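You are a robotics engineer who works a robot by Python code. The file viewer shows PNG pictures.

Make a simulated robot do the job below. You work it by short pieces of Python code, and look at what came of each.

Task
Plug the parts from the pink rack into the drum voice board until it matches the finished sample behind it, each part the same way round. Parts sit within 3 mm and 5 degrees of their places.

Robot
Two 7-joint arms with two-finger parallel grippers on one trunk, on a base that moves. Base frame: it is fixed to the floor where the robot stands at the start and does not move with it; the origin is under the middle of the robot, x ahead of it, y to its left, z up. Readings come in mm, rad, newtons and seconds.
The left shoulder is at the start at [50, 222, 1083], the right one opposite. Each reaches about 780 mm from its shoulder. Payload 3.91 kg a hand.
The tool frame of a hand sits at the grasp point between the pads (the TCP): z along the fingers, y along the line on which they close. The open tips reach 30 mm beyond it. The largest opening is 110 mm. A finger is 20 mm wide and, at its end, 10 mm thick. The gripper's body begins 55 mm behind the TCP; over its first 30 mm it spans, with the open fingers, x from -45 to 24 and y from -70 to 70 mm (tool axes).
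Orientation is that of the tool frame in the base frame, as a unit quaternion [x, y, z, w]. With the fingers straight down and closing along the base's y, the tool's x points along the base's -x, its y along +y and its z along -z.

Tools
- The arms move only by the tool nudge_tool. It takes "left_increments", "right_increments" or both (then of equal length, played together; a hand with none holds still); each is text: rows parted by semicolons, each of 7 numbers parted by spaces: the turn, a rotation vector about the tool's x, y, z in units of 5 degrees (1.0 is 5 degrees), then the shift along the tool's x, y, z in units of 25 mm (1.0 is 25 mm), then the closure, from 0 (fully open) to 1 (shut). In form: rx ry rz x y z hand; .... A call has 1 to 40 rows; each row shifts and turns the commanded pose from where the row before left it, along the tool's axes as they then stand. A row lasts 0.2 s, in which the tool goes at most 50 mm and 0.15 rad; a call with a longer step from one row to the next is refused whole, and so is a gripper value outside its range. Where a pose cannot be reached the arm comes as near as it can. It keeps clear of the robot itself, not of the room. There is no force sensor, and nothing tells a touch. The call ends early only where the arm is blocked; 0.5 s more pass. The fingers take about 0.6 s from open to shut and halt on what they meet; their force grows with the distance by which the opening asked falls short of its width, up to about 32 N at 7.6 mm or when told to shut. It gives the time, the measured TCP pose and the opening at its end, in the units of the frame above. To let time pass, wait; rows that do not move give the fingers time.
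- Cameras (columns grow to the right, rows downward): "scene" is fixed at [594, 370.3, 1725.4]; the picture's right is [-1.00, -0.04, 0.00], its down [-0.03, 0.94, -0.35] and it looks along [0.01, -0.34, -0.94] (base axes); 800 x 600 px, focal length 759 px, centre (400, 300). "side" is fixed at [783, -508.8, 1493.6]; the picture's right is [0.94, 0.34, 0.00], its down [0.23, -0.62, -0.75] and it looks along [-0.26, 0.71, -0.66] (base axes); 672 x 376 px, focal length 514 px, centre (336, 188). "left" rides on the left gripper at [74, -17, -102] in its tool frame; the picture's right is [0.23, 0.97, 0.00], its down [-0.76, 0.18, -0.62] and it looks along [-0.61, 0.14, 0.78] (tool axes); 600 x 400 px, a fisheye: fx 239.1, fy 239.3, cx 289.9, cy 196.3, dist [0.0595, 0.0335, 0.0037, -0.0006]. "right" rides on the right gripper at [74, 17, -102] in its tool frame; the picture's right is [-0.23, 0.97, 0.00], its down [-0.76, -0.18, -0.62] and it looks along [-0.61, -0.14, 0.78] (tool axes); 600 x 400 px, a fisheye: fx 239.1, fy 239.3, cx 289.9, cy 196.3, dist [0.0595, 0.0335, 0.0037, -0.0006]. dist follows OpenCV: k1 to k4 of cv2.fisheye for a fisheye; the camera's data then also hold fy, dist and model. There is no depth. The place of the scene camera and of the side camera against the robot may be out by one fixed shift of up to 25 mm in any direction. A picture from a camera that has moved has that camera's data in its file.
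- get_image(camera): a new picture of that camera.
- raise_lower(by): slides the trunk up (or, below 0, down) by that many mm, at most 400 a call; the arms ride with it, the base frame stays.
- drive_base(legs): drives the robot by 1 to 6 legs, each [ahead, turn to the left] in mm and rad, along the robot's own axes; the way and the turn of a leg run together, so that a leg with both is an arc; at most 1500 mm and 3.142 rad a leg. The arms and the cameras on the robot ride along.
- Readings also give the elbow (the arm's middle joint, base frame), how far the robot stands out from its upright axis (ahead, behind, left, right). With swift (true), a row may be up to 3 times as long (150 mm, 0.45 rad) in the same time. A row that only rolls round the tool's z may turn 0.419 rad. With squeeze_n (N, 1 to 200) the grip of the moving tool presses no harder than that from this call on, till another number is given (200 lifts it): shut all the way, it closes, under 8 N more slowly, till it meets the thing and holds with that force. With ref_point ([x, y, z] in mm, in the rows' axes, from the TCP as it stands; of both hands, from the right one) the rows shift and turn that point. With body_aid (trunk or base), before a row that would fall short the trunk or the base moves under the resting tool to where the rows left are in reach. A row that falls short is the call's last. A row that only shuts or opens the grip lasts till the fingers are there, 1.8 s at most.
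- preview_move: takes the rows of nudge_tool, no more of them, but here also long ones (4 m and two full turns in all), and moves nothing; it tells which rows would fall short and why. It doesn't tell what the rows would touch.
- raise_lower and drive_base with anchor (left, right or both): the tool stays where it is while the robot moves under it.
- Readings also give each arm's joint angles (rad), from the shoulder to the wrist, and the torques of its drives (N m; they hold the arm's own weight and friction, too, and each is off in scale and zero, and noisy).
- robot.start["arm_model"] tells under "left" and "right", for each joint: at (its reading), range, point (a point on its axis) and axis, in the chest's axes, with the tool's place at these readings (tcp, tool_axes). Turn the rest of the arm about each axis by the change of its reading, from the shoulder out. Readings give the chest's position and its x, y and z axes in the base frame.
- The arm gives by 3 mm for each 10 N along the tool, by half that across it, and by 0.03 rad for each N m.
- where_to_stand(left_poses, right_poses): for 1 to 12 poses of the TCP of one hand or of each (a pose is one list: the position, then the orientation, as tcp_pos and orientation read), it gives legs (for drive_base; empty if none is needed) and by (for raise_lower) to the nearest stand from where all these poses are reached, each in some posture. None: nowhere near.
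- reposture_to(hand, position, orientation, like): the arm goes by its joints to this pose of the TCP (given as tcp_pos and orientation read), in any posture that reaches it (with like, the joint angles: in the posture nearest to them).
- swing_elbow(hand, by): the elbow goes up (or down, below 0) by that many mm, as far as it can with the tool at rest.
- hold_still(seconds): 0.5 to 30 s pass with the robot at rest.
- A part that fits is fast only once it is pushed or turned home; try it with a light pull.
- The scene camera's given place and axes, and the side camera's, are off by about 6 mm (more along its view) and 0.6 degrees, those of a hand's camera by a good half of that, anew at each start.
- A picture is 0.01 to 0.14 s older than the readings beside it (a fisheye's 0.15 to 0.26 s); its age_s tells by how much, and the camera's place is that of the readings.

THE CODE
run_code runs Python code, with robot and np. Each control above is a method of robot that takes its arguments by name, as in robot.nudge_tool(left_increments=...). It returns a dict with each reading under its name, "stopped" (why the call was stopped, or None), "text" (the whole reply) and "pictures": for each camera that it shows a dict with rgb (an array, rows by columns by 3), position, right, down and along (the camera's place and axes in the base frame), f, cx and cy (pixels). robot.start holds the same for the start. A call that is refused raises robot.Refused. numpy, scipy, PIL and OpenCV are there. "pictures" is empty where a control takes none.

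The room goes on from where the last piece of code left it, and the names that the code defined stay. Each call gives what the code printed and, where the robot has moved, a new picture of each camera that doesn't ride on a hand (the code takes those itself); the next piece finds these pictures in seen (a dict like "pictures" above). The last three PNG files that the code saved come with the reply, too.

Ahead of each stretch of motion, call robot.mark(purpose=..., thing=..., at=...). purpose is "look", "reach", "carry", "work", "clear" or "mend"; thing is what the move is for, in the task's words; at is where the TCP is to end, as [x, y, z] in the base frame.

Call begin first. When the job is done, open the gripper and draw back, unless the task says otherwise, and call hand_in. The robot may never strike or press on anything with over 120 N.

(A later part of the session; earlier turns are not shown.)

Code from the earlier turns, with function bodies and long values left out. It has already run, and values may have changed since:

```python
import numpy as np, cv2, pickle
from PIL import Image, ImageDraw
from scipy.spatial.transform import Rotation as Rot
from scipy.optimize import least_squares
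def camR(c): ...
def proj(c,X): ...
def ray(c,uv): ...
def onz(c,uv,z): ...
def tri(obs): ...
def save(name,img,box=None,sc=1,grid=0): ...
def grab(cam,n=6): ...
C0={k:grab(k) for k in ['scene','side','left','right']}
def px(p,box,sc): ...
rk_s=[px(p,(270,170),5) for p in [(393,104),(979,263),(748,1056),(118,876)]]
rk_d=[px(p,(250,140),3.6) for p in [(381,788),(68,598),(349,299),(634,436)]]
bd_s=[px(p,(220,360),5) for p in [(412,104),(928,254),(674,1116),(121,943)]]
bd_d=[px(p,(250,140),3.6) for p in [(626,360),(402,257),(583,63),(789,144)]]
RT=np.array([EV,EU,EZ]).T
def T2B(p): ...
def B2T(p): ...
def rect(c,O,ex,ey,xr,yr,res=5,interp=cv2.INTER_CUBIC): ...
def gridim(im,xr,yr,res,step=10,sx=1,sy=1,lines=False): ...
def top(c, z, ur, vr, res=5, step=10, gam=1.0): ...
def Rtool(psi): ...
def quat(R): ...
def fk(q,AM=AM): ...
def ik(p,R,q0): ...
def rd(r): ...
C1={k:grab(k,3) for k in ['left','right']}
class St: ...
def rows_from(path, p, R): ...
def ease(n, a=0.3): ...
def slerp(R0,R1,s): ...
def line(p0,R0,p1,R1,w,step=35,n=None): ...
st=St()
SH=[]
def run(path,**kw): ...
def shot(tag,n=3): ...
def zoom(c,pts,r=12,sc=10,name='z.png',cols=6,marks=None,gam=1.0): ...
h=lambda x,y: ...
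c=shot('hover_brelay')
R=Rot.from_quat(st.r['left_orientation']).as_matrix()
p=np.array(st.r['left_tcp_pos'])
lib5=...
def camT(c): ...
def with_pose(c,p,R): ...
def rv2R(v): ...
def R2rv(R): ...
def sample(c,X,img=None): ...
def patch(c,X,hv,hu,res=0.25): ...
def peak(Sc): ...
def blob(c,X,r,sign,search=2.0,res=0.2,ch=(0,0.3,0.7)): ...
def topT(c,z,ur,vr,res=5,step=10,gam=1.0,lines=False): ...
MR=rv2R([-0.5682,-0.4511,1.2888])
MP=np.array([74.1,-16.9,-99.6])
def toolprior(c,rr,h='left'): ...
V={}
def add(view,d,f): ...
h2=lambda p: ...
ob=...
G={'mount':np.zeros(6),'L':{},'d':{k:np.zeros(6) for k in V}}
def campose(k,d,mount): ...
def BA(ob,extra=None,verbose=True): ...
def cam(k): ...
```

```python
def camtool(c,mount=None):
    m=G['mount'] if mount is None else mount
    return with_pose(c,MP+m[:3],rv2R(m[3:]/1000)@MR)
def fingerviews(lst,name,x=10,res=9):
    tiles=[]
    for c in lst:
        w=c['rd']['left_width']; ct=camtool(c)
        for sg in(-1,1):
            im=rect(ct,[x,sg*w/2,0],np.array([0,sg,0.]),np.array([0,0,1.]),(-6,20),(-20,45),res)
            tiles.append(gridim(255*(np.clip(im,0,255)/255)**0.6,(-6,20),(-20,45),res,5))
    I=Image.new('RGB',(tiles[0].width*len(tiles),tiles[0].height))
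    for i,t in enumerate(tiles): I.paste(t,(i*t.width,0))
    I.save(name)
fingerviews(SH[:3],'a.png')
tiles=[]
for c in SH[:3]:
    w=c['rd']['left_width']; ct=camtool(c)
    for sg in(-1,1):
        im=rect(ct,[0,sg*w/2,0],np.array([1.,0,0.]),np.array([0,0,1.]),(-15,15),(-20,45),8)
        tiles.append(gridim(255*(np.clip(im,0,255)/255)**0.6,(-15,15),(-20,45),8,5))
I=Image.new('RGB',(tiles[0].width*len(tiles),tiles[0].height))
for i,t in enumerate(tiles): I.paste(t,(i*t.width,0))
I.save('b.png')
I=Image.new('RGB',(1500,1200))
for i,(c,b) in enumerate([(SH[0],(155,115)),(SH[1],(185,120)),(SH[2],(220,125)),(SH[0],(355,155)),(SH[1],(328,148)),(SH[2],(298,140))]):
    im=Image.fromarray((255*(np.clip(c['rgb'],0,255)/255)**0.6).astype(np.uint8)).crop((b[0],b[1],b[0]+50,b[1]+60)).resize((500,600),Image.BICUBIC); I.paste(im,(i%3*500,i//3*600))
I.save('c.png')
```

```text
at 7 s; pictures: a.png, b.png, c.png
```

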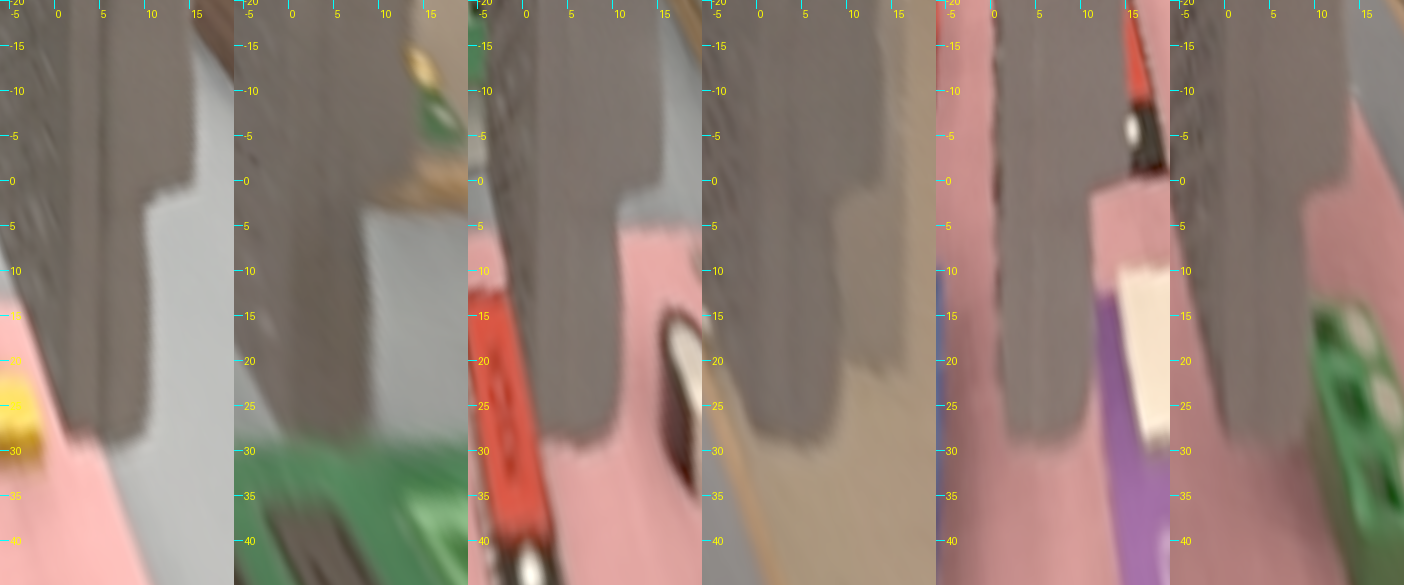

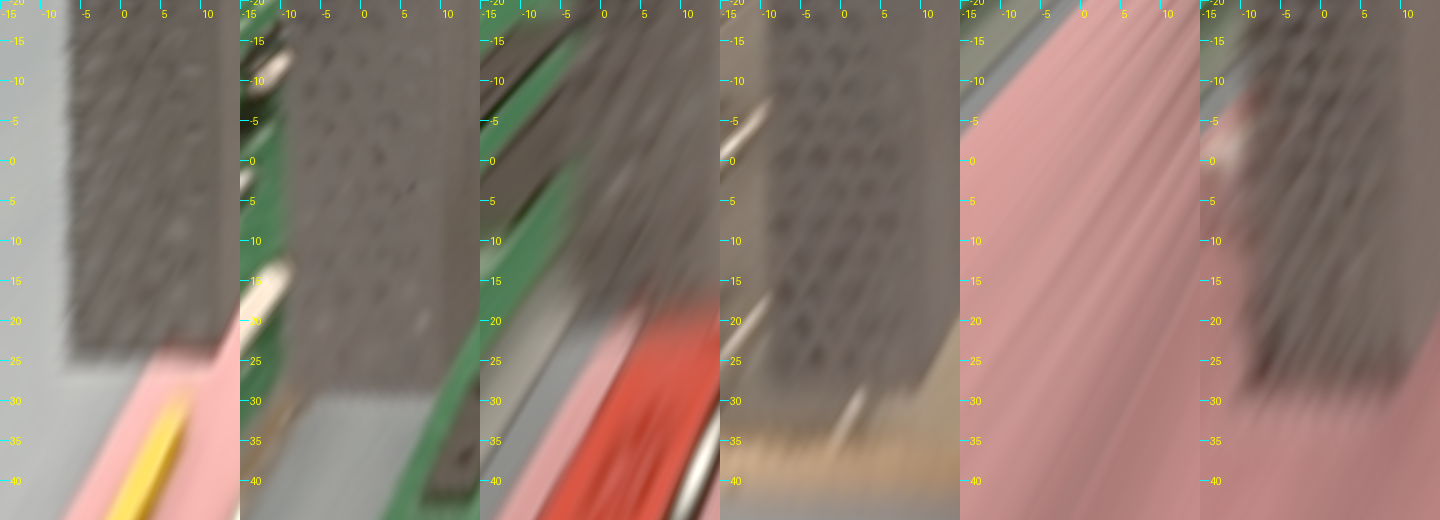

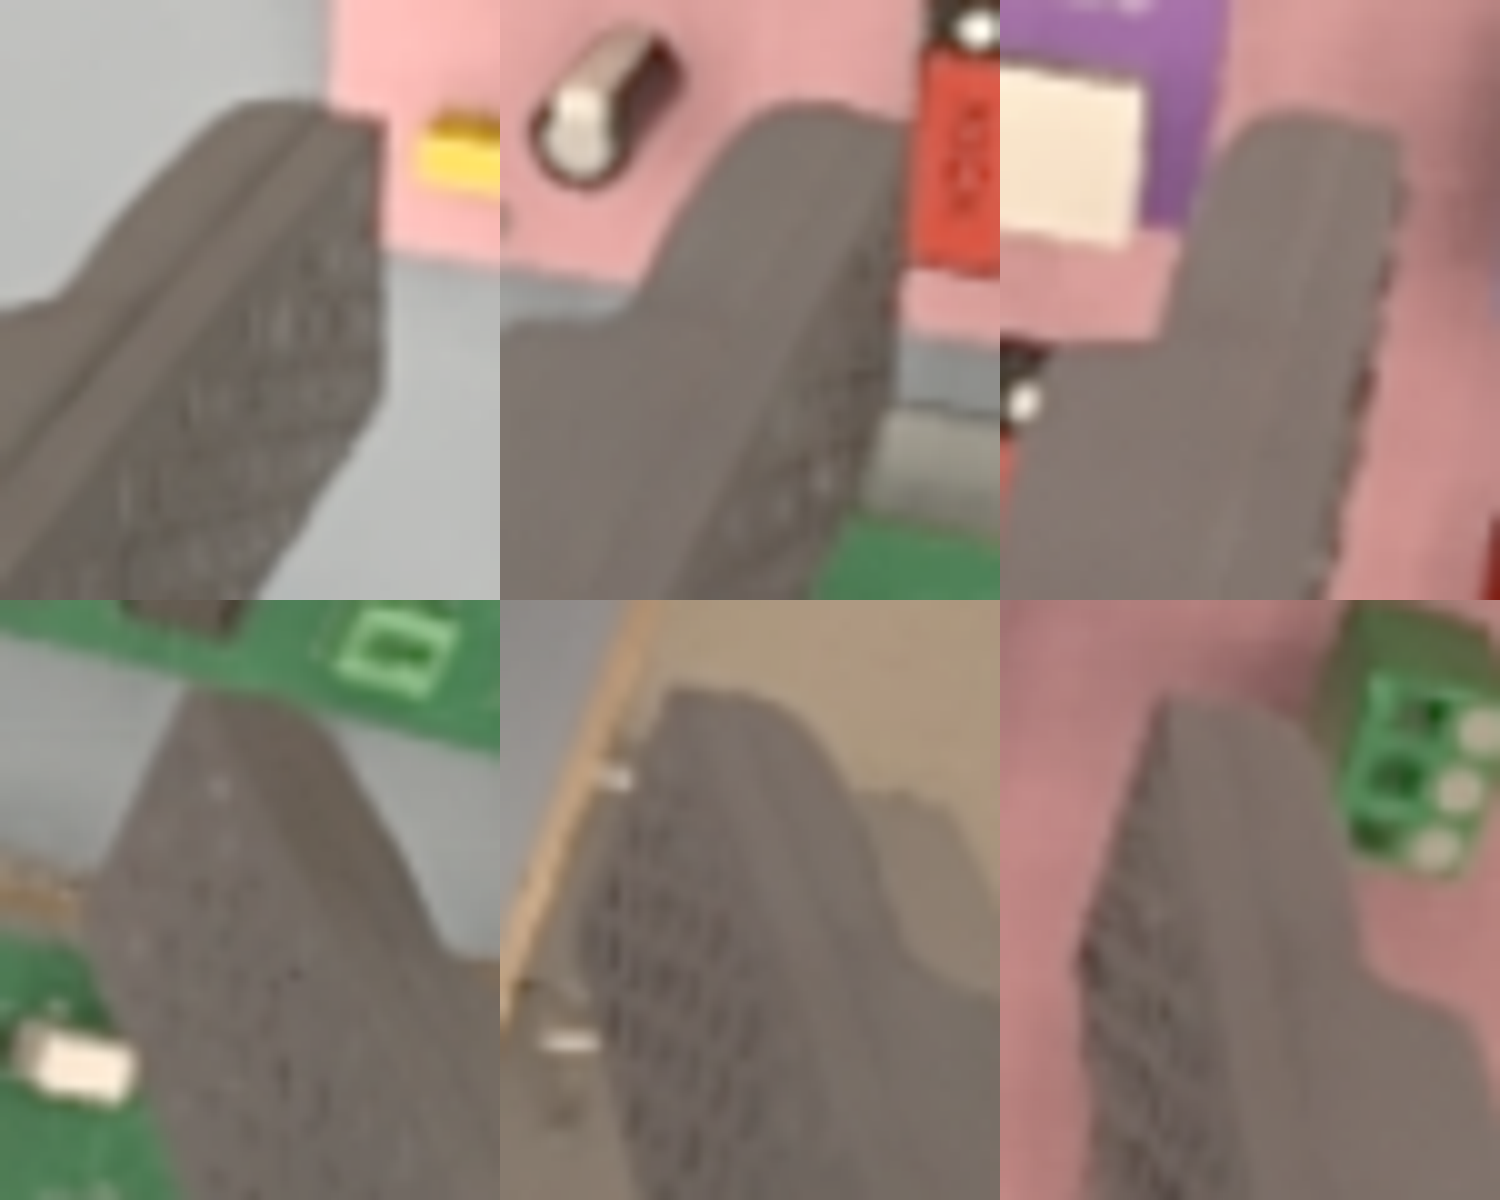

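```python
lib6=r'''
from scipy.ndimage import map_coordinates, spline_filter, gaussian_filter1d
def getspl(c):
    if 'spl' not in c: c['spl']=[spline_filter(np.asarray(c['rgb'][...,k],float),3) for k in range(3)]
    return c['spl']
def samp(c,uv):
    sh=uv.shape[:-1]; uv=uv.reshape(-1,2)
    return np.stack([map_coordinates(s,[uv[:,1],uv[:,0]],order=3,prefilter=False,mode='nearest') for s in getspl(c)],-1).reshape(sh+(3,))
def edge(c,A,B,search=2.0,n=7,ch=None,side=None):
    # strongest edge near the projected segment AB: image point on it, normal, strength
    A=np.asarray(A,float);B=np.asarray(B,float)
    uv=proj(c,A+np.linspace(0,1,n)[:,None]*(B-A)); t=uv[-1]-uv[0]; t/=np.linalg.norm(t); nr=np.array([-t[1],t[0]])
    if side is not None and (proj(c,(A+B)/2+side)[0]-proj(c,(A+B)/2)[0])@nr<0: nr=-nr
    s=np.arange(-search-.5,search+.5001,0.1)
    pr=samp(c,uv[:,None,:]+s[None,:,None]*nr).mean(0); g=gaussian_filter1d(pr,3,axis=0,order=1,mode='nearest')*10
    m=np.linalg.norm(g,axis=1) if ch is None else g@np.array(ch,float)
    m=m[4:-4]; s=s[4:-4]; i=np.argmax(m)
    if i in(0,len(m)-1): return None
    d=s[i]+0.1*0.5*(m[i-1]-m[i+1])/(m[i-1]-2*m[i]+m[i+1])
    return proj(c,(A+B)/2)[0]+d*nr,nr,m[i],d
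'''
open('lib6.py','w').write(lib6); exec(lib6)
fc=[(0,-1,10,(385,121),(155,115)),(0,-1,-10,(386,397),(155,115)),(1,-1,10,(404,122),(185,120)),(2,-1,10,(402,133),(220,125)),
(0,1,10,(186,85),(355,155)),(0,1,-10,(82,305),(355,155)),(1,1,10,(168,87),(328,148)),(1,1,-10,(75,330),(328,148)),(2,1,10,(163,96),(298,140)),(2,1,-10,(75,362),(298,140))]
def f(x):
    m=x[:6]; out=[]
    for i,sg,xx,p,b in fc:
        w=SH[i]['rd']['left_width']; out.append((proj(camtool(SH[i],m),[xx,sg*(w/2+x[6]),30])[0]-px(p,b,10))/0.4)
    return np.r_[np.concatenate(out),(m[3:]-G['mount'][3:])/4,x[6]/0.5]
s=least_squares(f,np.r_[G['mount'],0]); print(s.x,s.fun.round(1)); mf=s.x.copy()
for it in range(2):
    FE=[]
    for i in range(3):
        w=SH[i]['rd']['left_width']; ct=camtool(SH[i],mf[:6])
        for sg in(-1,1):
            segs=[((8,30),(3,30)),((3,30),(-2,30)),((-2,30),(-7,30))]+[((-10,z),(-10,z-8)) for z in (26,18,10,2,-6,-14)]
            segs=[((a[0],0,a[1]),(b[0],0,b[1])) for a,b in segs]+[((10,0.8,30),(10,3,30))]
            for a,b in segs:
                if i==2 and sg==-1 and a[1]==0: continue
                A=np.array([a[0],sg*(w/2+mf[6]+a[1]),a[2]]);B=np.array([b[0],sg*(w/2+mf[6]+b[1]),b[2]])
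                e=edge(ct,A,B,1.2)
                if e and e[2]>12: FE.append((i,sg,(np.array(a)+b)/2,e[0],e[1],e[2]))
    def fe(m,g):
        return np.array([(proj(camtool(SH[i],m),[a[0],sg*(SH[i]['rd']['left_width']/2+g+a[1]),a[2]])[0]-p)@nr for i,sg,a,p,nr,_ in FE])
    s=least_squares(lambda x:np.r_[fe(x[:6],x[6])/0.2,(x[3:6]-G['mount'][3:])/4,x[6]/.5],mf,loss='soft_l1'); mf=s.x
    print(mf,np.sqrt(np.diag(np.linalg.inv(s.jac.T@s.jac))))
for q,e in zip(FE,fe(mf[:6],mf[6])): print(q[0],q[1],q[2],round(q[5]),round(e,2))
```

```text
[-2.3464  4.3709  1.6366 -3.2734 -5.4164  4.4529  1.5372] [ 0.1 -0.8 -0.5  2.7  2.4 -0.2 -1.4 -0.6  0.8 -2.  -2.8  4.   1.  -2.  -1.7  1.5  0.6 -1.4  1.2 -0.6  0.2 -1.1  0.5  3.1]
[-5.8064  4.4127  2.2779 -2.7942 14.374   3.0276  0.7935] [0.4177 0.2812 0.3778 1.47   3.4415 1.6371 0.0846]
[-5.8143  4.3529  2.2388 -3.0556 14.655   2.7547  0.8033] [0.4208 0.2728 0.3702 1.4573 3.4175 1.5454 0.0845]
0 -1 [ 5.5  0.  30. ] 125 0.07
0 -1 [ 0.5  0.  30. ] 95 0.08
0 -1 [-4.5  0.  30. ] 102 0.48
0 -1 [-10.   0.  22.] 92 -0.39
0 -1 [-10.   0.  14.] 92 -0.24
0 -1 [-10.   0.   6.] 92 -0.18
0 -1 [-10.   0.  -2.] 93 -0.07
0 -1 [-10.   0. -10.] 87 0.02
0 -1 [-10.   0. -18.] 95 0.17
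0 -1 [10.   1.9 30. ] 116 0.07
0 1 [ 5.5  0.  30. ] 49 -0.18
0 1 [ 0.5  0.  30. ] 51 -0.17
0 1 [-4.5  0.  30. ] 29 -0.11
0 1 [-10.   0.  22.] 19 0.26
0 1 [-10.   0.  14.] 49 -0.19
0 1 [-10.   0.   6.] 12 -0.09
0 1 [-10.   0.  -2.] 16 -0.04
0 1 [-10.   0. -10.] 18 0.34
0 1 [10.   1.9 30. ] 15 -0.41
1 -1 [ 5.5  0.  30. ] 48 -0.08
1 -1 [ 0.5  0.  30. ] 66 0.06
1 -1 [-4.5  0.  30. ] 75 0.02
1 -1 [-10.   0.  22.] 24 0.11
1 -1 [-10.   0. -10.] 19 -0.52
1 -1 [-10.   0. -18.] 31 0.12
1 -1 [10.   1.9 30. ] 73 0.15
1 1 [ 5.5  0.  30. ] 31 0.06
1 1 [ 0.5  0.  30. ] 30 0.12
1 1 [-4.5  0.  30. ] 13 0.16
1 1 [-10.   0.  22.] 32 0.64
1 1 [-10.   0.  14.] 22 0.52
1 1 [-10.   0.   6.] 23 0.34
1 1 [-10.   0.  -2.] 25 0.03
1 1 [-10.   0. -10.] 25 0.22
1 1 [-10.   0. -18.] 28 0.07
1 1 [10.   1.9 30. ] 46 -0.24
2 -1 [10.   1.9 30. ] 34 -0.05
2 1 [ 5.5  0.  30. ] 47 -0.1
2 1 [ 0.5  0.  30. ] 51 -0.28
2 1 [-4.5  0.  30. ] 53 -0.25
2 1 [-10.   0.  22.] 46 0.11
2 1 [-10.   0.  14.] 34 0.06
2 1 [-10.   0.   6.] 24 -0.06
2 1 [-10.   0.  -2.] 60 -0.15
2 1 [-10.   0. -10.] 39 -0.24
2 1 [-10.   0. -18.] 20 -0.09
2 1 [10.   1.9 30. ] 16 -0.18
at 7 s; pictures: none, as the robot has not moved
```

```python
L=G['L']
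guess={k:v.copy() for k,v in L.items()}
guess['chipD']=np.array([535.6,61.5,817.3])
guess['kr']=np.array([576,62.5,828.]); 
for i,u in enumerate([184.9,189.9,194.9]): guess['t3%d'%i]=np.array([532.6,u,826.4])
for i,u in enumerate([47.4,52.4,57.4,62.4]): guess['t4%d'%i]=np.array([622,u,826.4])
for i,u in enumerate([427.7,457.2,486.7]): guess['pot%d'%i]=np.array([536.5,u+0.8,830.])
RAD={'rs':2.2,'bs':2.2,'bell':1.6,'kick':1.6,'chip':1.5,'k':4.5,'t':1.8,'dac':2.5,'pot':2.8}
def rad(n):
    for k in ['rs','bs','bell','kick','chip','dac','pot','k','t']:
        if n.startswith(k): return RAD[k]
def sheet(views,names,name,G_=guess,hw=7,res=0.16):
    W=2*int(hw/res)+1; I=Image.new('RGB',(W*len(names),W*len(views))); d=ImageDraw.Draw(I)
    for j,k in enumerate(views):
        c=cam(k); getspl(V[k]); c['spl']=V[k]['spl']
        for i,n in enumerate(names):
            I.paste(Image.fromarray(np.clip(patch(c,G_[n],hw,hw,res),0,255).astype(np.uint8)),(i*W,j*W))
            X,Y=i*W+W//2,j*W+W//2; d.line([X-3,Y,X+3,Y],fill=(0,255,255)); d.line([X,Y-3,X,Y+3],fill=(0,255,255)); d.text((i*W+1,j*W+1),'%s %s'%(k,n),fill=(255,255,0))
    I.save(name)
nm=sorted(guess); views=['scene','side','r0','r1','l_',0,1,2]
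sheet(views,nm[:14],'a.png'); sheet(views,nm[14:],'b.png')
```

```text
at 7 s; pictures: a.png, b.png
```

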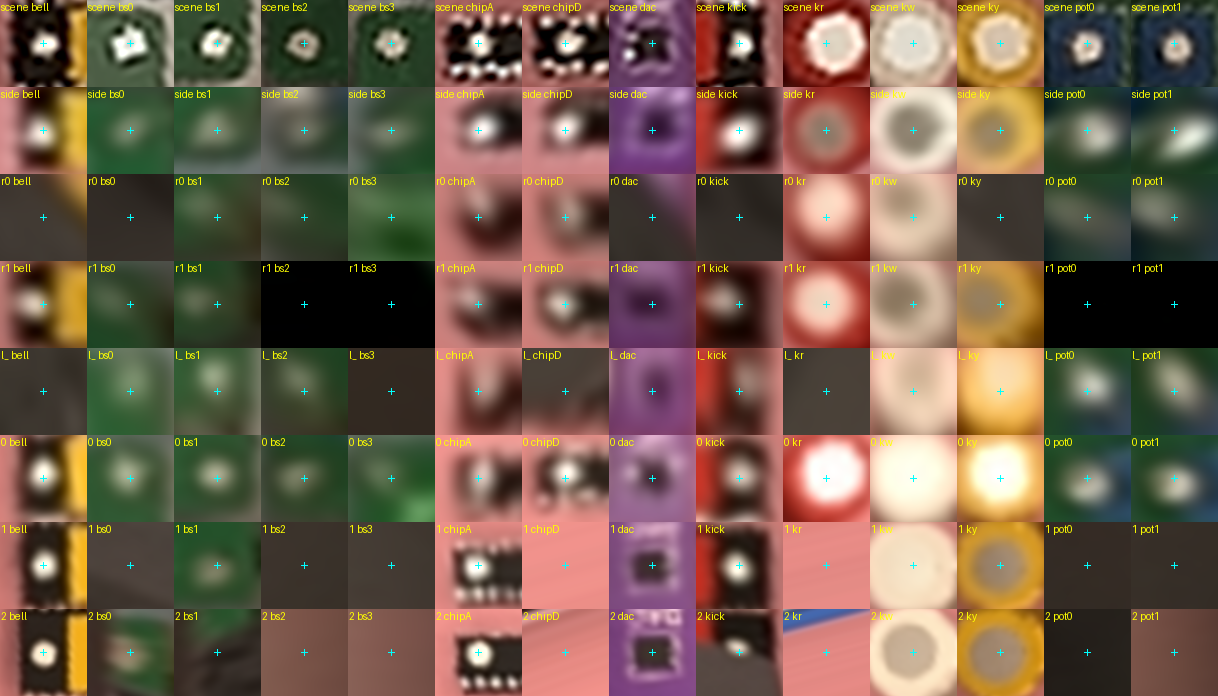

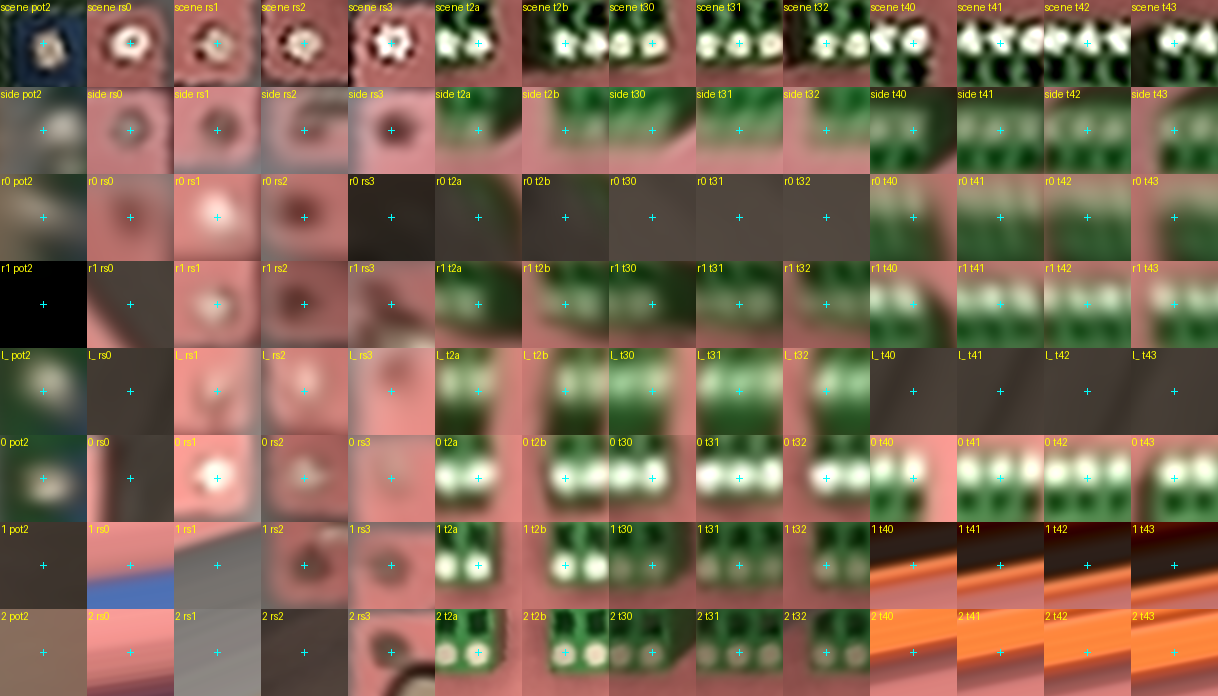

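```python
def camS(k):
    c=cam(k); c['spl']=getspl(V[k]); return c
B_=(0,0.3,0.7)
vis={'scene':{n:(1,B_) for n in nm if n not in('dac','kw')},
 'side':{**{n:(1,B_) for n in 'bell bs0 bs1 chipA chipD kick pot0 pot1 pot2'.split()},**{n:(-1,(1,0,0)) for n in 'rs0 rs1 rs3 dac kw'.split()},'kr':(1,B_),'ky':(1,(-.4,-.3,.7))},
 'r1':{**{n:(1,B_) for n in 'bell bs1 chipD kick kr rs1'.split()},**{n:(-1,(1,0,0)) for n in 'dac kw rs2'.split()}},
 'l_':{n:(1,B_) for n in 'bs0 bs1 bs2 pot0 pot1 pot2 rs2'.split()},
 0:{**{n:(1,B_) for n in 'bell bs0 bs1 bs2 chipA chipD kick kr ky pot0 pot1 pot2 rs1 rs2 t2a t2b t30 t31 t32 t40 t41 t42 t43'.split()},'dac':(-1,(.5,0,.5))},
 1:{**{n:(1,B_) for n in 'bell bs1 chipA kick t2a t2b t30 t31 t32'.split()},'dac':(-1,(.5,0,.5)),'ky':(1,(-.4,-.3,.7)),'rs2':(-1,(1,0,0)),'rs3':(-1,(1,0,0))},
 2:{**{n:(1,B_) for n in 'bell chipA t2a t2b t30 t31 t32'.split()},'dac':(-1,(.5,0,.5)),'ky':(1,(-.4,-.3,.7)),'rs3':(-1,(1,0,0)),'kw':(-1,(.3,.3,.3))}}
vis['scene']['dac']=(-1,(.5,0,.5))
for k in guess: G['L'].setdefault(k,guess[k])
def measure():
    ob=[]
    for k,d in vis.items():
        c=camS(k)
        for n,(sg,ch) in d.items():
            b=blob(c,G['L'][n],rad(n),sg,2.2 if not n.startswith('t') else 1.4,ch=ch) or (blob(c,G['L'][n],rad(n),sg,4,ch=ch) if not n.startswith('t') else None)
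            if b: ob.append((k,n,b[0],0.25 if n[:2] in('bs','rs','po') else 0.15))
    return ob
padp=np.array([10,-10,0,0.5,0.])
def finger_res(m,pp):
    out=[]
    for i,sg,a,p,nr,stv in FE:
        x=pp[1]+pp[2]*(30-a[2]) if a[0]==-10 else (pp[0] if a[0]==10 else a[0])
        out.append((proj(camtool(SH[i],m),[x,sg*(SH[i]['rd']['left_width']/2+pp[3]+pp[4]*(30-a[2])+a[1]),a[2]])[0]-p)@nr/(0.15 if stv>30 else 0.3))
    return np.array(out)
def BA2(ob,extra,NX,ex0,verbose=True):
    names=sorted({o[1] for o in ob}); ks=[k for k in V if any(o[0]==k for o in ob)]
    x0=np.r_[G['mount'],np.concatenate([G['d'][k] for k in ks]),np.concatenate([G['L'][n] for n in names]),ex0]
    idx={k:([names.index(o[1]) for o in ob if o[0]==k],np.array([o[2] for o in ob if o[0]==k]),np.array([o[3] for o in ob if o[0]==k])) for k in ks}
    n0=6+6*len(ks); n1=n0+3*len(names)
    def f(x):
        m=x[:6]; L=x[n0:n1].reshape(-1,3); out=[]; pr=[m/np.array([3.5,3.5,3.5,6,6,6])]
        for i,k in enumerate(ks):
            d=x[6+6*i:12+6*i]; c=campose(k,d,m); ii,uv,sg=idx[k]
            e=(proj(c,L[ii])-uv)/sg[:,None]; nn=np.linalg.norm(e,axis=1,keepdims=True)
            out.append((e/(1+(nn/2)**2)**.25).ravel())
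            if 'prior' in V[k]: pr.append(d/np.array([.55,.55,.55,1.3,1.3,1.3]))
            elif k in('scene','side'): pr.append(d/np.array([20,20,20,12,12,12]))
            else: pr.append(d/np.array([4,4,4,6,6,6]))
        pr.append(extra(dict(zip(names,L)),m,x[n1:]))
        return np.concatenate(out+pr)
    s=least_squares(f,x0,method='lm'); x=s.x
    sd=np.sqrt(np.diag(np.linalg.inv(s.jac.T@s.jac)))
    G['mount']=x[:6]
    for i,k in enumerate(ks): G['d'][k]=x[6+6*i:12+6*i]
    L=x[n0:n1].reshape(-1,3)
    for n,l in zip(names,L): G['L'][n]=l
    if verbose:
        print('mount',x[:6].round(2),'sd',sd[:6].round(2),'cost',s.cost*2,len(s.fun)-len(x)); print('extra',x[n1:].round(3),sd[n1:].round(3))
        for k in ks:
            c=campose(k,G['d'][k],G['mount']); ii,uv,sg=idx[k]; e=np.linalg.norm(proj(c,L[ii])-uv,axis=1)
            print(k,G['d'][k].round(1),'n',len(e),'med %.2f'%np.median(e),[(names[i],float(round(q,1))) for i,q,s_ in zip(ii,e,sg) if q>3*s_])
        for n,l,s_ in zip(names,L,sd[n0:n1].reshape(-1,3)): print(n,l.round(2),s_.round(1),sum(o[1]==n for o in ob))
    return x[n1:]
def extra(L,m,e):
    out=list(finger_res(m,e))+[(e[0]-10)/1.,(e[1]+10)/1.,(e[0]+e[1])/0.4,e[2]/0.02,(e[3]-.3)/.6,e[4]/0.01]
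    for grp in [['rs0','rs1','rs2','rs3'],['bs0','bs1','bs2','bs3'],['pot0','pot1','pot2'],['kr','kw','ky'],['bell','kick'],['chipA','chipD'],[n for n in L if n[0]=='t']]:
        z=np.array([L[n][2] for n in grp if n in L]); out+=list((z-z.mean())/0.08)
    return np.array(out)
ob=measure(); padp=BA2(ob,extra,5,padp,False); ob=measure(); padp=BA2(ob,extra,5,padp)
print(finger_res(G['mount'],padp).round(1))
```

```text
mount [-4.16  4.5   2.88 -2.01  0.78  2.79] sd [0.32 0.15 0.24 0.83 1.69 0.9 ] cost 138.2282035942412 205
extra [ 9.726 -9.695  0.005  0.815 -0.002] [0.194 0.194 0.007 0.07  0.003]
scene [-11.1 -17.3  -7.7  -5.4   1.6   8.2] n 27 med 0.08 []
side [ -2.  -11.3  -5.2   3.9  -0.6   2.7] n 16 med 0.15 []
r1 [ 5.5  1.  -0.3 -2.8 -3.2  3.6] n 9 med 0.06 []
l_ [-0.2 -0.2 -0.1 -0.4  0.1  0.3] n 7 med 0.22 []
0 [-0.2 -0.3 -0.2 -0.7  0.1  0.2] n 24 med 0.15 []
1 [ 0.2  0.1  0.1  0.3  0.2 -2.6] n 13 med 0.18 []
2 [ 0.2  0.3  0.1 -0.1  0.3  1.4] n 11 med 0.08 []
bell [535.4  114.12 818.47] [0.4 0.4 0.8] 6
bs0 [652.84 298.02 816.53] [0.5 0.6 0.8] 4
bs1 [521.76 297.73 816.54] [0.4 0.5 0.8] 6
bs2 [520.95 499.74 816.53] [0.6 1.  0.8] 3
bs3 [651.7  500.44 816.53] [0.7 1.  0.8] 1
chipA [660.41 151.32 818.1 ] [0.5 0.4 0.8] 5
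chipD [535.67  61.54 818.08] [0.4 0.5 0.8] 4
dac [617.39 182.49 815.76] [0.4 0.4 0.8] 6
kick [618.38 220.44 818.47] [0.4 0.4 0.8] 5
kr [575.8   62.   829.53] [0.4 0.5 0.7] 4
kw [657.77 199.16 829.52] [0.5 0.4 0.7] 3
ky [538.36 154.35 829.51] [0.4 0.4 0.7] 5
pot0 [534.7  426.33 831.2 ] [0.5 0.8 0.9] 4
pot1 [534.72 455.29 831.21] [0.5 0.8 0.9] 4
pot2 [534.53 484.2  831.21] [0.6 0.9 0.9] 4
rs0 [680.11  31.62 814.21] [0.6 0.6 0.8] 2
rs1 [517.14  32.58 814.23] [0.5 0.5 0.8] 4
rs2 [516.16 256.89 814.22] [0.4 0.5 0.8] 5
rs3 [678.92 257.35 814.23] [0.5 0.5 0.8] 4
t2a [574.09 142.38 827.43] [0.4 0.4 0.7] 4
t2b [574.07 147.57 827.42] [0.4 0.4 0.7] 4
t30 [532.36 184.41 827.42] [0.4 0.4 0.7] 4
t31 [532.23 189.61 827.43] [0.4 0.4 0.7] 4
t32 [532.21 194.72 827.39] [0.4 0.4 0.7] 4
t40 [622.07  47.76 827.42] [0.5 0.5 0.7] 2
t41 [622.17  52.91 827.42] [0.5 0.5 0.7] 2
t42 [621.9   57.85 827.42] [0.5 0.5 0.7] 2
t43 [621.84  63.22 827.41] [0.5 0.5 0.7] 2
[-0.4 -0.6  1.9 -0.7 -0.1 -0.1  0.2  0.2  0.7 -0.1 -0.4 -0.1  0.3 -0.2 -2.8 -0.8 -0.2  1.4 -0.8 -0.9 -0.1 -0.5  1.  -1.7  0.4  0.3  1.   0.9  1.1  2.5  1.1  0.8  0.2
  1.1  1.1 -0.6 -1.1 -0.2 -1.3 -0.9 -0.4 -0.2 -0.3 -0.5 -0.5  0.6 -0.1]
at 7 s; pictures: none, as the robot has not moved
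```

```python
lib7=r'''
def rectpts(b):
    v,u,z,lv,lu,yaw=b[:6]; c,s=np.cos(yaw),np.sin(yaw)
    return [np.array([v+c*a*lv/2-s*d*lu/2,u+s*a*lv/2+c*d*lu/2,z]) for a,d in [(1,1),(1,-1),(-1,-1),(-1,1)]]
def rectsegs(b,L=8,m=1.2):
    P_=rectpts(b); out=[]
    for e in range(4):
        A,B=P_[e],P_[(e+1)%4]; l=np.linalg.norm(B-A); n=max(1,int((l-2*m)/L))
        ts=np.linspace(m/l,1-m/l,n+1)
        for i in range(n): out.append((e,ts[i],ts[i+1]))
    return out
def rp(b,e,t):
    P_=rectpts(b); return P_[e]+(P_[(e+1)%4]-P_[e])*t
def draw(c,polys,name,box=None,sc=4,gam=1.0,ret=False):
    box=box or (0,0,c['rgb'].shape[1],c['rgb'].shape[0])
    im=Image.fromarray((255*(np.clip(c['rgb'],0,255)/255)**gam).astype(np.uint8)).crop(box); im=im.resize((int(im.width*sc),int(im.height*sc)),Image.BICUBIC); d=ImageDraw.Draw(im)
    for pl in polys:
        col=(0,255,255)
        if isinstance(pl,tuple): pl,col=pl
        pl=np.array(pl,float)
        if len(pl)==1:
            x,y=(proj(c,pl)[0]-box[:2]+.5)*sc; d.line([x-4,y,x+4,y],fill=col); d.line([x,y-4,x,y+4],fill=col); continue
        for i in range(len(pl) if len(pl)>2 else 1):
            A,B=pl[i],pl[(i+1)%len(pl)]; q=(proj(c,A+np.linspace(0,1,9)[:,None]*(B-A))-box[:2]+.5)*sc
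            d.line([tuple(x) for x in q],fill=col)
    if ret: return im
    im.save(name)
def circ(v,u,z,r,n=20): return [np.array([v+r*np.cos(a),u+r*np.sin(a),z]) for a in np.arange(n)*2*np.pi/n]
def tile(ims,name,cols):
    W=max(i.width for i in ims); H=max(i.height for i in ims); I=Image.new('RGB',(W*cols,H*((len(ims)+cols-1)//cols)))
    for i,t in enumerate(ims): I.paste(t,((i%cols)*W,(i//cols)*H))
    I.save(name)
'''
open('lib7.py','w').write(lib7); exec(lib7)
from scipy.ndimage import binary_dilation
def handmask(c):
    # pixels hidden by the gripper, from its model
    ct=camtool(c); w=c['rd']['left_width']; M=np.zeros((400,600),np.uint8)
    for sg in(-1,1):
        for (y1,z0,z1,hx) in[(10.5,0,30.3,10.3),(16,-25,3,11),(19,-60,-25,12)]:
            pts=[[x,sg*(w/2+y),z] for x in(-hx,hx) for y in(0.3,y1) for z in np.linspace(z0,z1,4)]
            cv2.fillConvexPoly(M,cv2.convexHull(proj(ct,pts).round().astype(np.int32)),1)
    cv2.fillPoly(M,[np.array([[0,330],[55,262],[100,205],[230,229],[350,249],[455,258],[480,312],[515,400],[0,400]])],1)
    M=cv2.dilate(M,np.ones((5,5),np.uint8)); M[:3]=1; M[:,:3]=1; M[:,-3:]=1
    yy,xx=np.mgrid[:400,:600]; M[np.hypot(xx-289.9,yy-196.3)>295]=1
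    return M
def visible(k,c,X):
    uv=proj(c,X)
    if isinstance(k,int):
        if 'mask' not in V[k]: V[k]['mask']=handmask(V[k])
        q=uv.round().astype(int); ok=(q[:,0]>=0)&(q[:,0]<600)&(q[:,1]>=0)&(q[:,1]<400)
        return bool(ok.all() and not V[k]['mask'][q[:,1],q[:,0]].any())
    return True
def fitrect(b,views,sig=(3,3,3,2,2,0.02),L=8,m=1.5,iters=(2.0,1.2,0.8),minst=12):
    b=np.array(b,float); b0=b.copy()
    for srch in iters:
        E=[]
        for k in views:
            c=camS(k)
            for e,t0,t1 in rectsegs(b,L,m):
                A,B=rp(b,e,t0),rp(b,e,t1)
                if not visible(k,c,[A,B]): continue
                r=edge(c,A,B,srch)
                if r and r[2]>minst: E.append((c,e,(t0+t1)/2,r[0],r[1],k))
        f=lambda x:np.r_[[(proj(c,rp(x,e,t))[0]-p)@n/0.2 for c,e,t,p,n,k in E],(x-b0)/np.array(sig)]
        s=least_squares(f,b,loss='soft_l1',x_scale=[1,1,1,1,1,.01]); b=s.x
    return b,len(E),np.median(np.abs(s.fun[:-6]))*0.2
yaw=np.deg2rad(0.28)
rk,n,e=fitrect([598.1,144.6,813.2,175,237,yaw],['scene',0,1,2],L=15,m=6); print('rack',rk.round(3),n,e)
def RK(v,u,z=0): 
    c,s=np.cos(rk[5]),np.sin(rk[5]); return np.array([rk[0]+c*v-s*u,rk[1]+s*v+c*u,rk[2]+z])
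rows_={'A':62.6,'B':20.87,'C':-20.87,'D':-62.6}
def slot(r,cidx): return RK(rows_[r],-2.3+44.65*(2-cidx))
boxes={'brelay':('C',1,15,15.5,19,[0,1,2,'scene']),'orelay':('B',3,15,15.5,19,[0,1,'scene']),'fred':('C',0,13,8,18,[0,1,2,'scene']),'fwhite':('B',2,13,8,18,[0,1,2,'scene']),'fblue':('A',3,13,8,18,[0,1,'scene']),'fyellow':('A',4,13,8,18,[0,'scene']),
't2':('C',2,14,11,11,[0,1,2,'scene']),'t3':('D',1,14,11,16,[0,1,2,'scene']),'t4':('B',4,14,11,21,[0,'scene']),'dac':('B',1,1.6,22,30,[0,1,2,'scene']),'bell':('D',3,4.5,16,36,[0,1,2,'scene']),'kick':('B',0,4.5,16,36,[0,1,'scene']),'chipA':('A',2,4.5,8,20,[0,1,2,'scene']),'chipD':('D',4,4.5,8,20,[0,'scene']),'sink':('D',0,16,24,28,[0,1,'scene'])}
FB={}
for n,(r_,ci,hh,lv,lu,vw) in boxes.items():
    p=slot(r_,ci); b,ne,e=fitrect([p[0],p[1],p[2]+hh,lv,lu,yaw],vw,sig=(1,1,2,1.5,1.5,0.01),L=6); FB[n]=b
    print(n,b.round(2),'d',(b[:3]-p).round(2),ne,round(e,2))
draw(camS(2),[rectpts(b) for b in FB.values()]+[rectpts(rk)],'a.png',(130,0,440,230),4.5)
draw(camS(1),[rectpts(b) for b in FB.values()]+[rectpts(rk)],'b.png',(170,0,380,180),6)
```

```text
rack [597.855 144.964 813.768 174.965 236.7     0.004] 139 0.0744876493214703
brelay [576.89 189.12 828.49  14.75  19.01   0.  ] d [ 0.06  1.89 14.72] 23 0.14
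orelay [618.94 100.89 828.06  14.85  18.64   0.  ] d [ 0.04  2.79 14.3 ] 15 0.1
fred [576.87 233.33 827.1    8.72  19.31   0.  ] d [ 0.22  1.45 13.33] 21 0.15
fwhite [618.68 145.06 827.47   8.94  17.71   0.01] d [-0.05  2.32 13.7 ] 24 0.08
fblue [661.   100.64 826.59   8.45  19.     0.01] d [ 0.37  2.39 12.82] 13 0.08
fyellow [660.86  55.57 827.31   8.82  17.77   0.  ] d [ 0.06  1.96 13.55] 11 0.04
t2 [577.82 144.4  826.25  10.93  11.73   0.  ] d [ 0.82  1.81 12.49] 16 0.22
t3 [535.91 189.46 826.89  10.8   14.87   0.  ] d [ 0.82  2.39 13.13] 19 0.08
t4 [619.39  55.56 828.01   8.24  20.19   0.01] d [ 0.32  2.12 14.24] 12 0.05
dac [618.49 189.55 814.82  21.99  30.01   0.01] d [-0.07  2.16  1.05] 51 0.11
bell [535.47  98.99 819.07  12.27  33.67  -0.  ] d [0.04 1.21 5.3 ] 43 0.33
kick [618.34 234.53 817.02  13.3   36.71   0.01] d [-0.06  2.49  3.25] 31 0.13
chipA [660.19 144.14 817.62   6.6   17.95   0.  ] d [-0.27  1.24  3.85] 24 0.18
chipD [535.74  54.34 817.93   5.87  17.55   0.01] d [0.14 1.22 4.16] 12 0.04
sink [534.84 234.08 828.    18.69  27.33   0.  ] d [-0.09  2.36 14.23] 34 0.1
at 7 s; pictures: a.png, b.png
```

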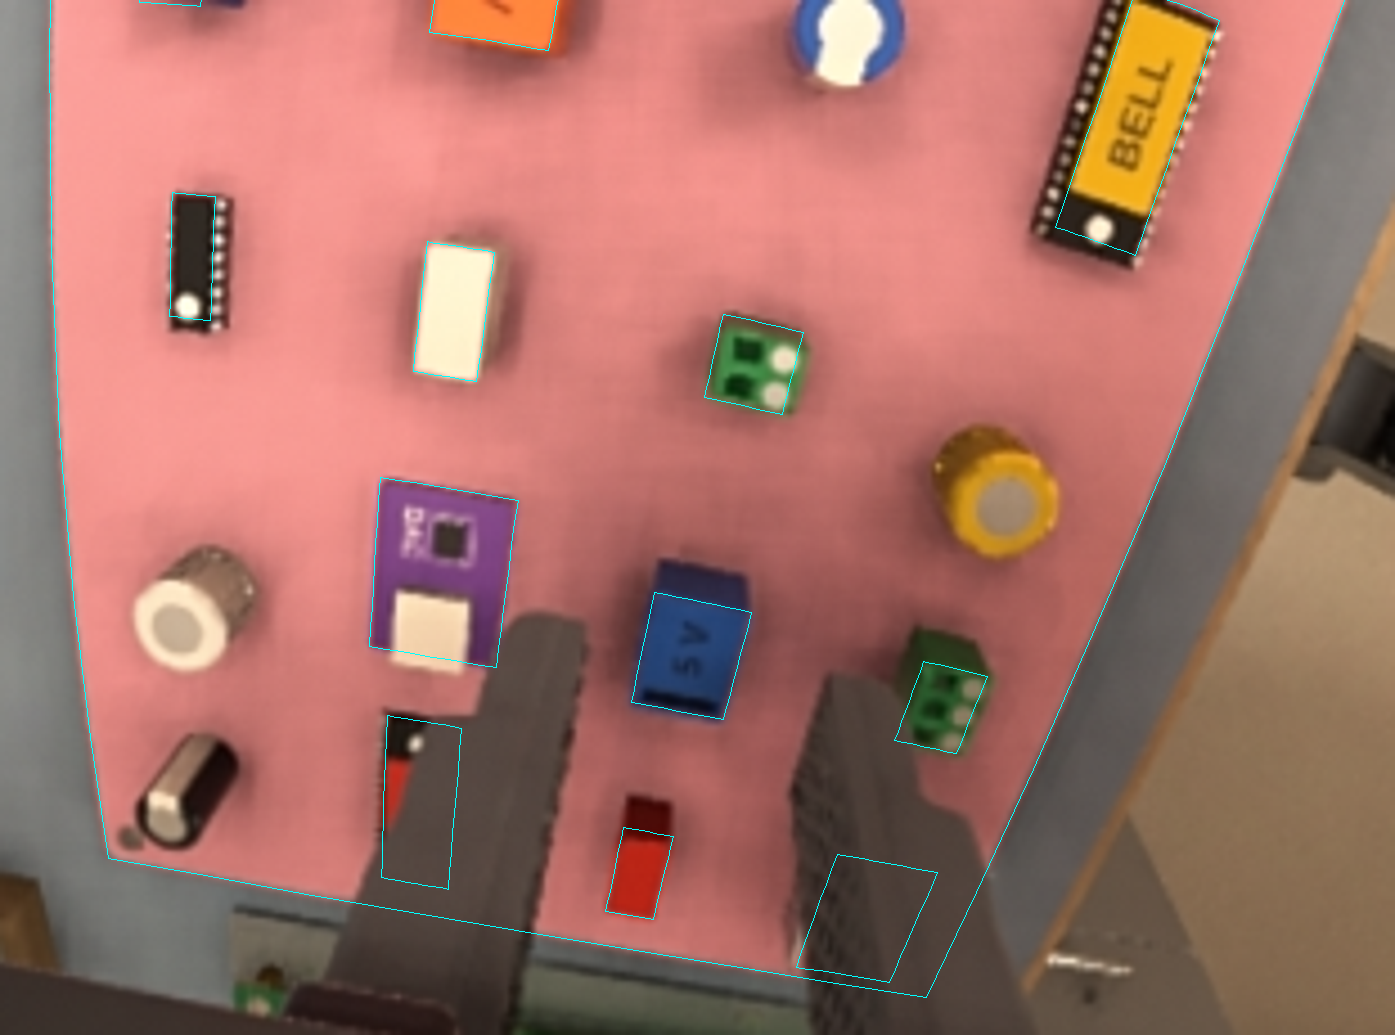

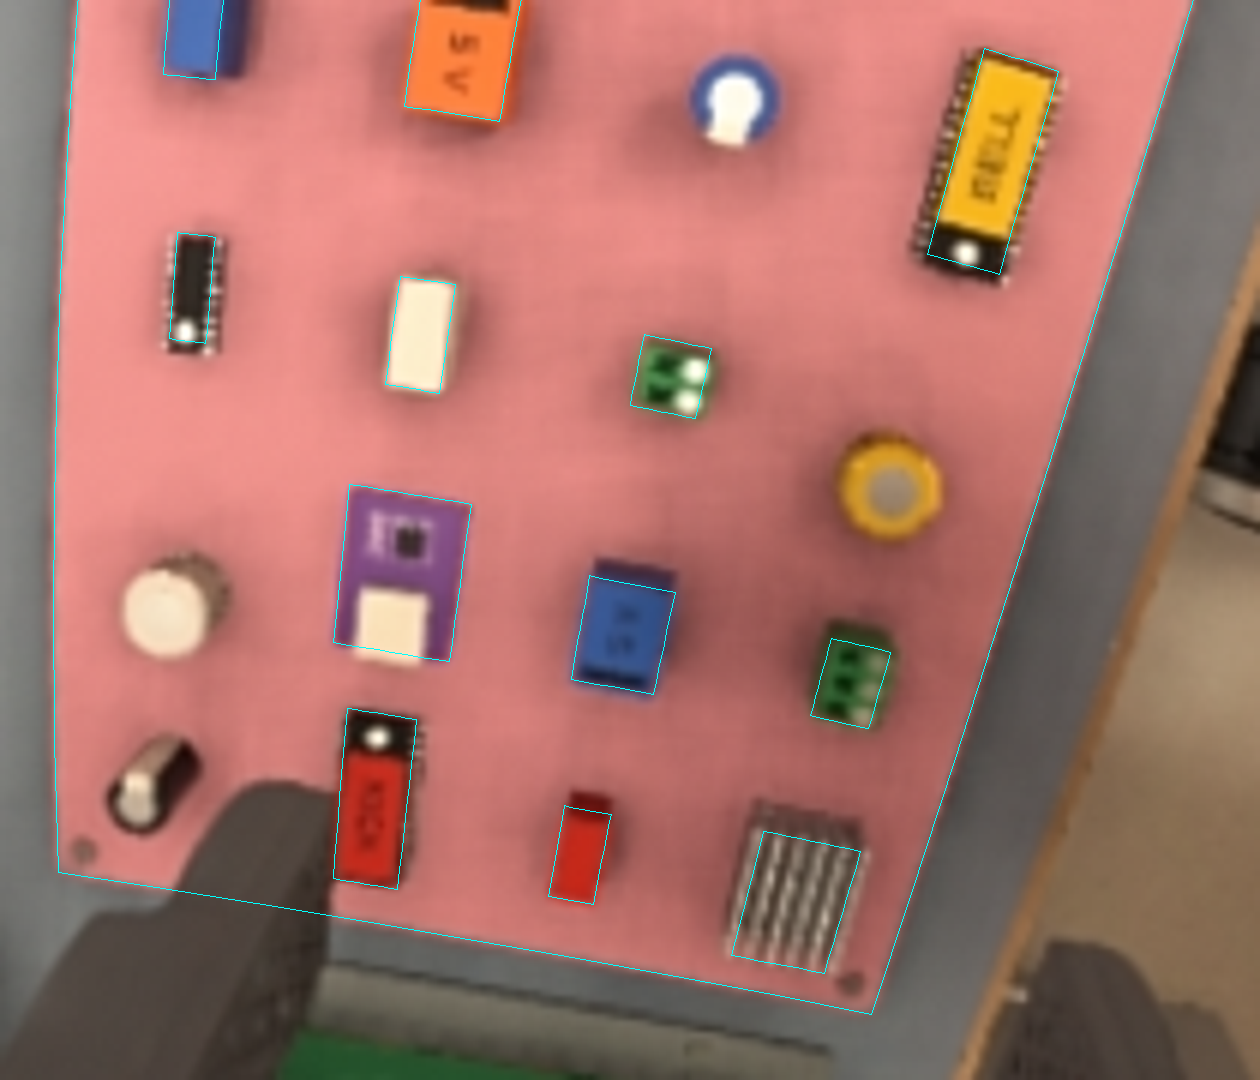

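```python
def addview(c):
    k=c['i']; V[k]=camT(c); V[k]['prior']=toolprior(c,c['rd']); G['d'][k]=np.zeros(6); return k
def snap(tag,n=3): return addview(shot(tag,n))
def toolpose(k):
    p,R=V[k]['prior']; d=G['d'][k]; return p+d[:3], rv2R(d[3:]/1000)@R
def hold(w,n=1): return [(st.p,st.R,w)]*n
robot.mark(purpose='reach',thing='blue relay',at=[float(x) for x in T2B([577.1,190.2,848.3])])
r=run(line(st.p,st.R,T2B([577.1,190.2,848.3]),Rtool(-89.7),30,n=4)); k=snap('at_brelay')
print(V[k]['prior'][0])
draw(camS(k),[rectpts(b) for b in FB.values()]+[rectpts(rk)],'a.png',(130,0,440,240),4.5)
```

```text
t 7.9 stop None cmd [577.1 190.2 848.3] read-cmd [-0.6  0.3 -0.1] rot [ 0.09 -0.07  0.15] w 30.2 q7 -0.375 chest z 1085.7
[575.8204 190.1685 848.8107]
at 8 s; pictures: scene, side, a.png
```

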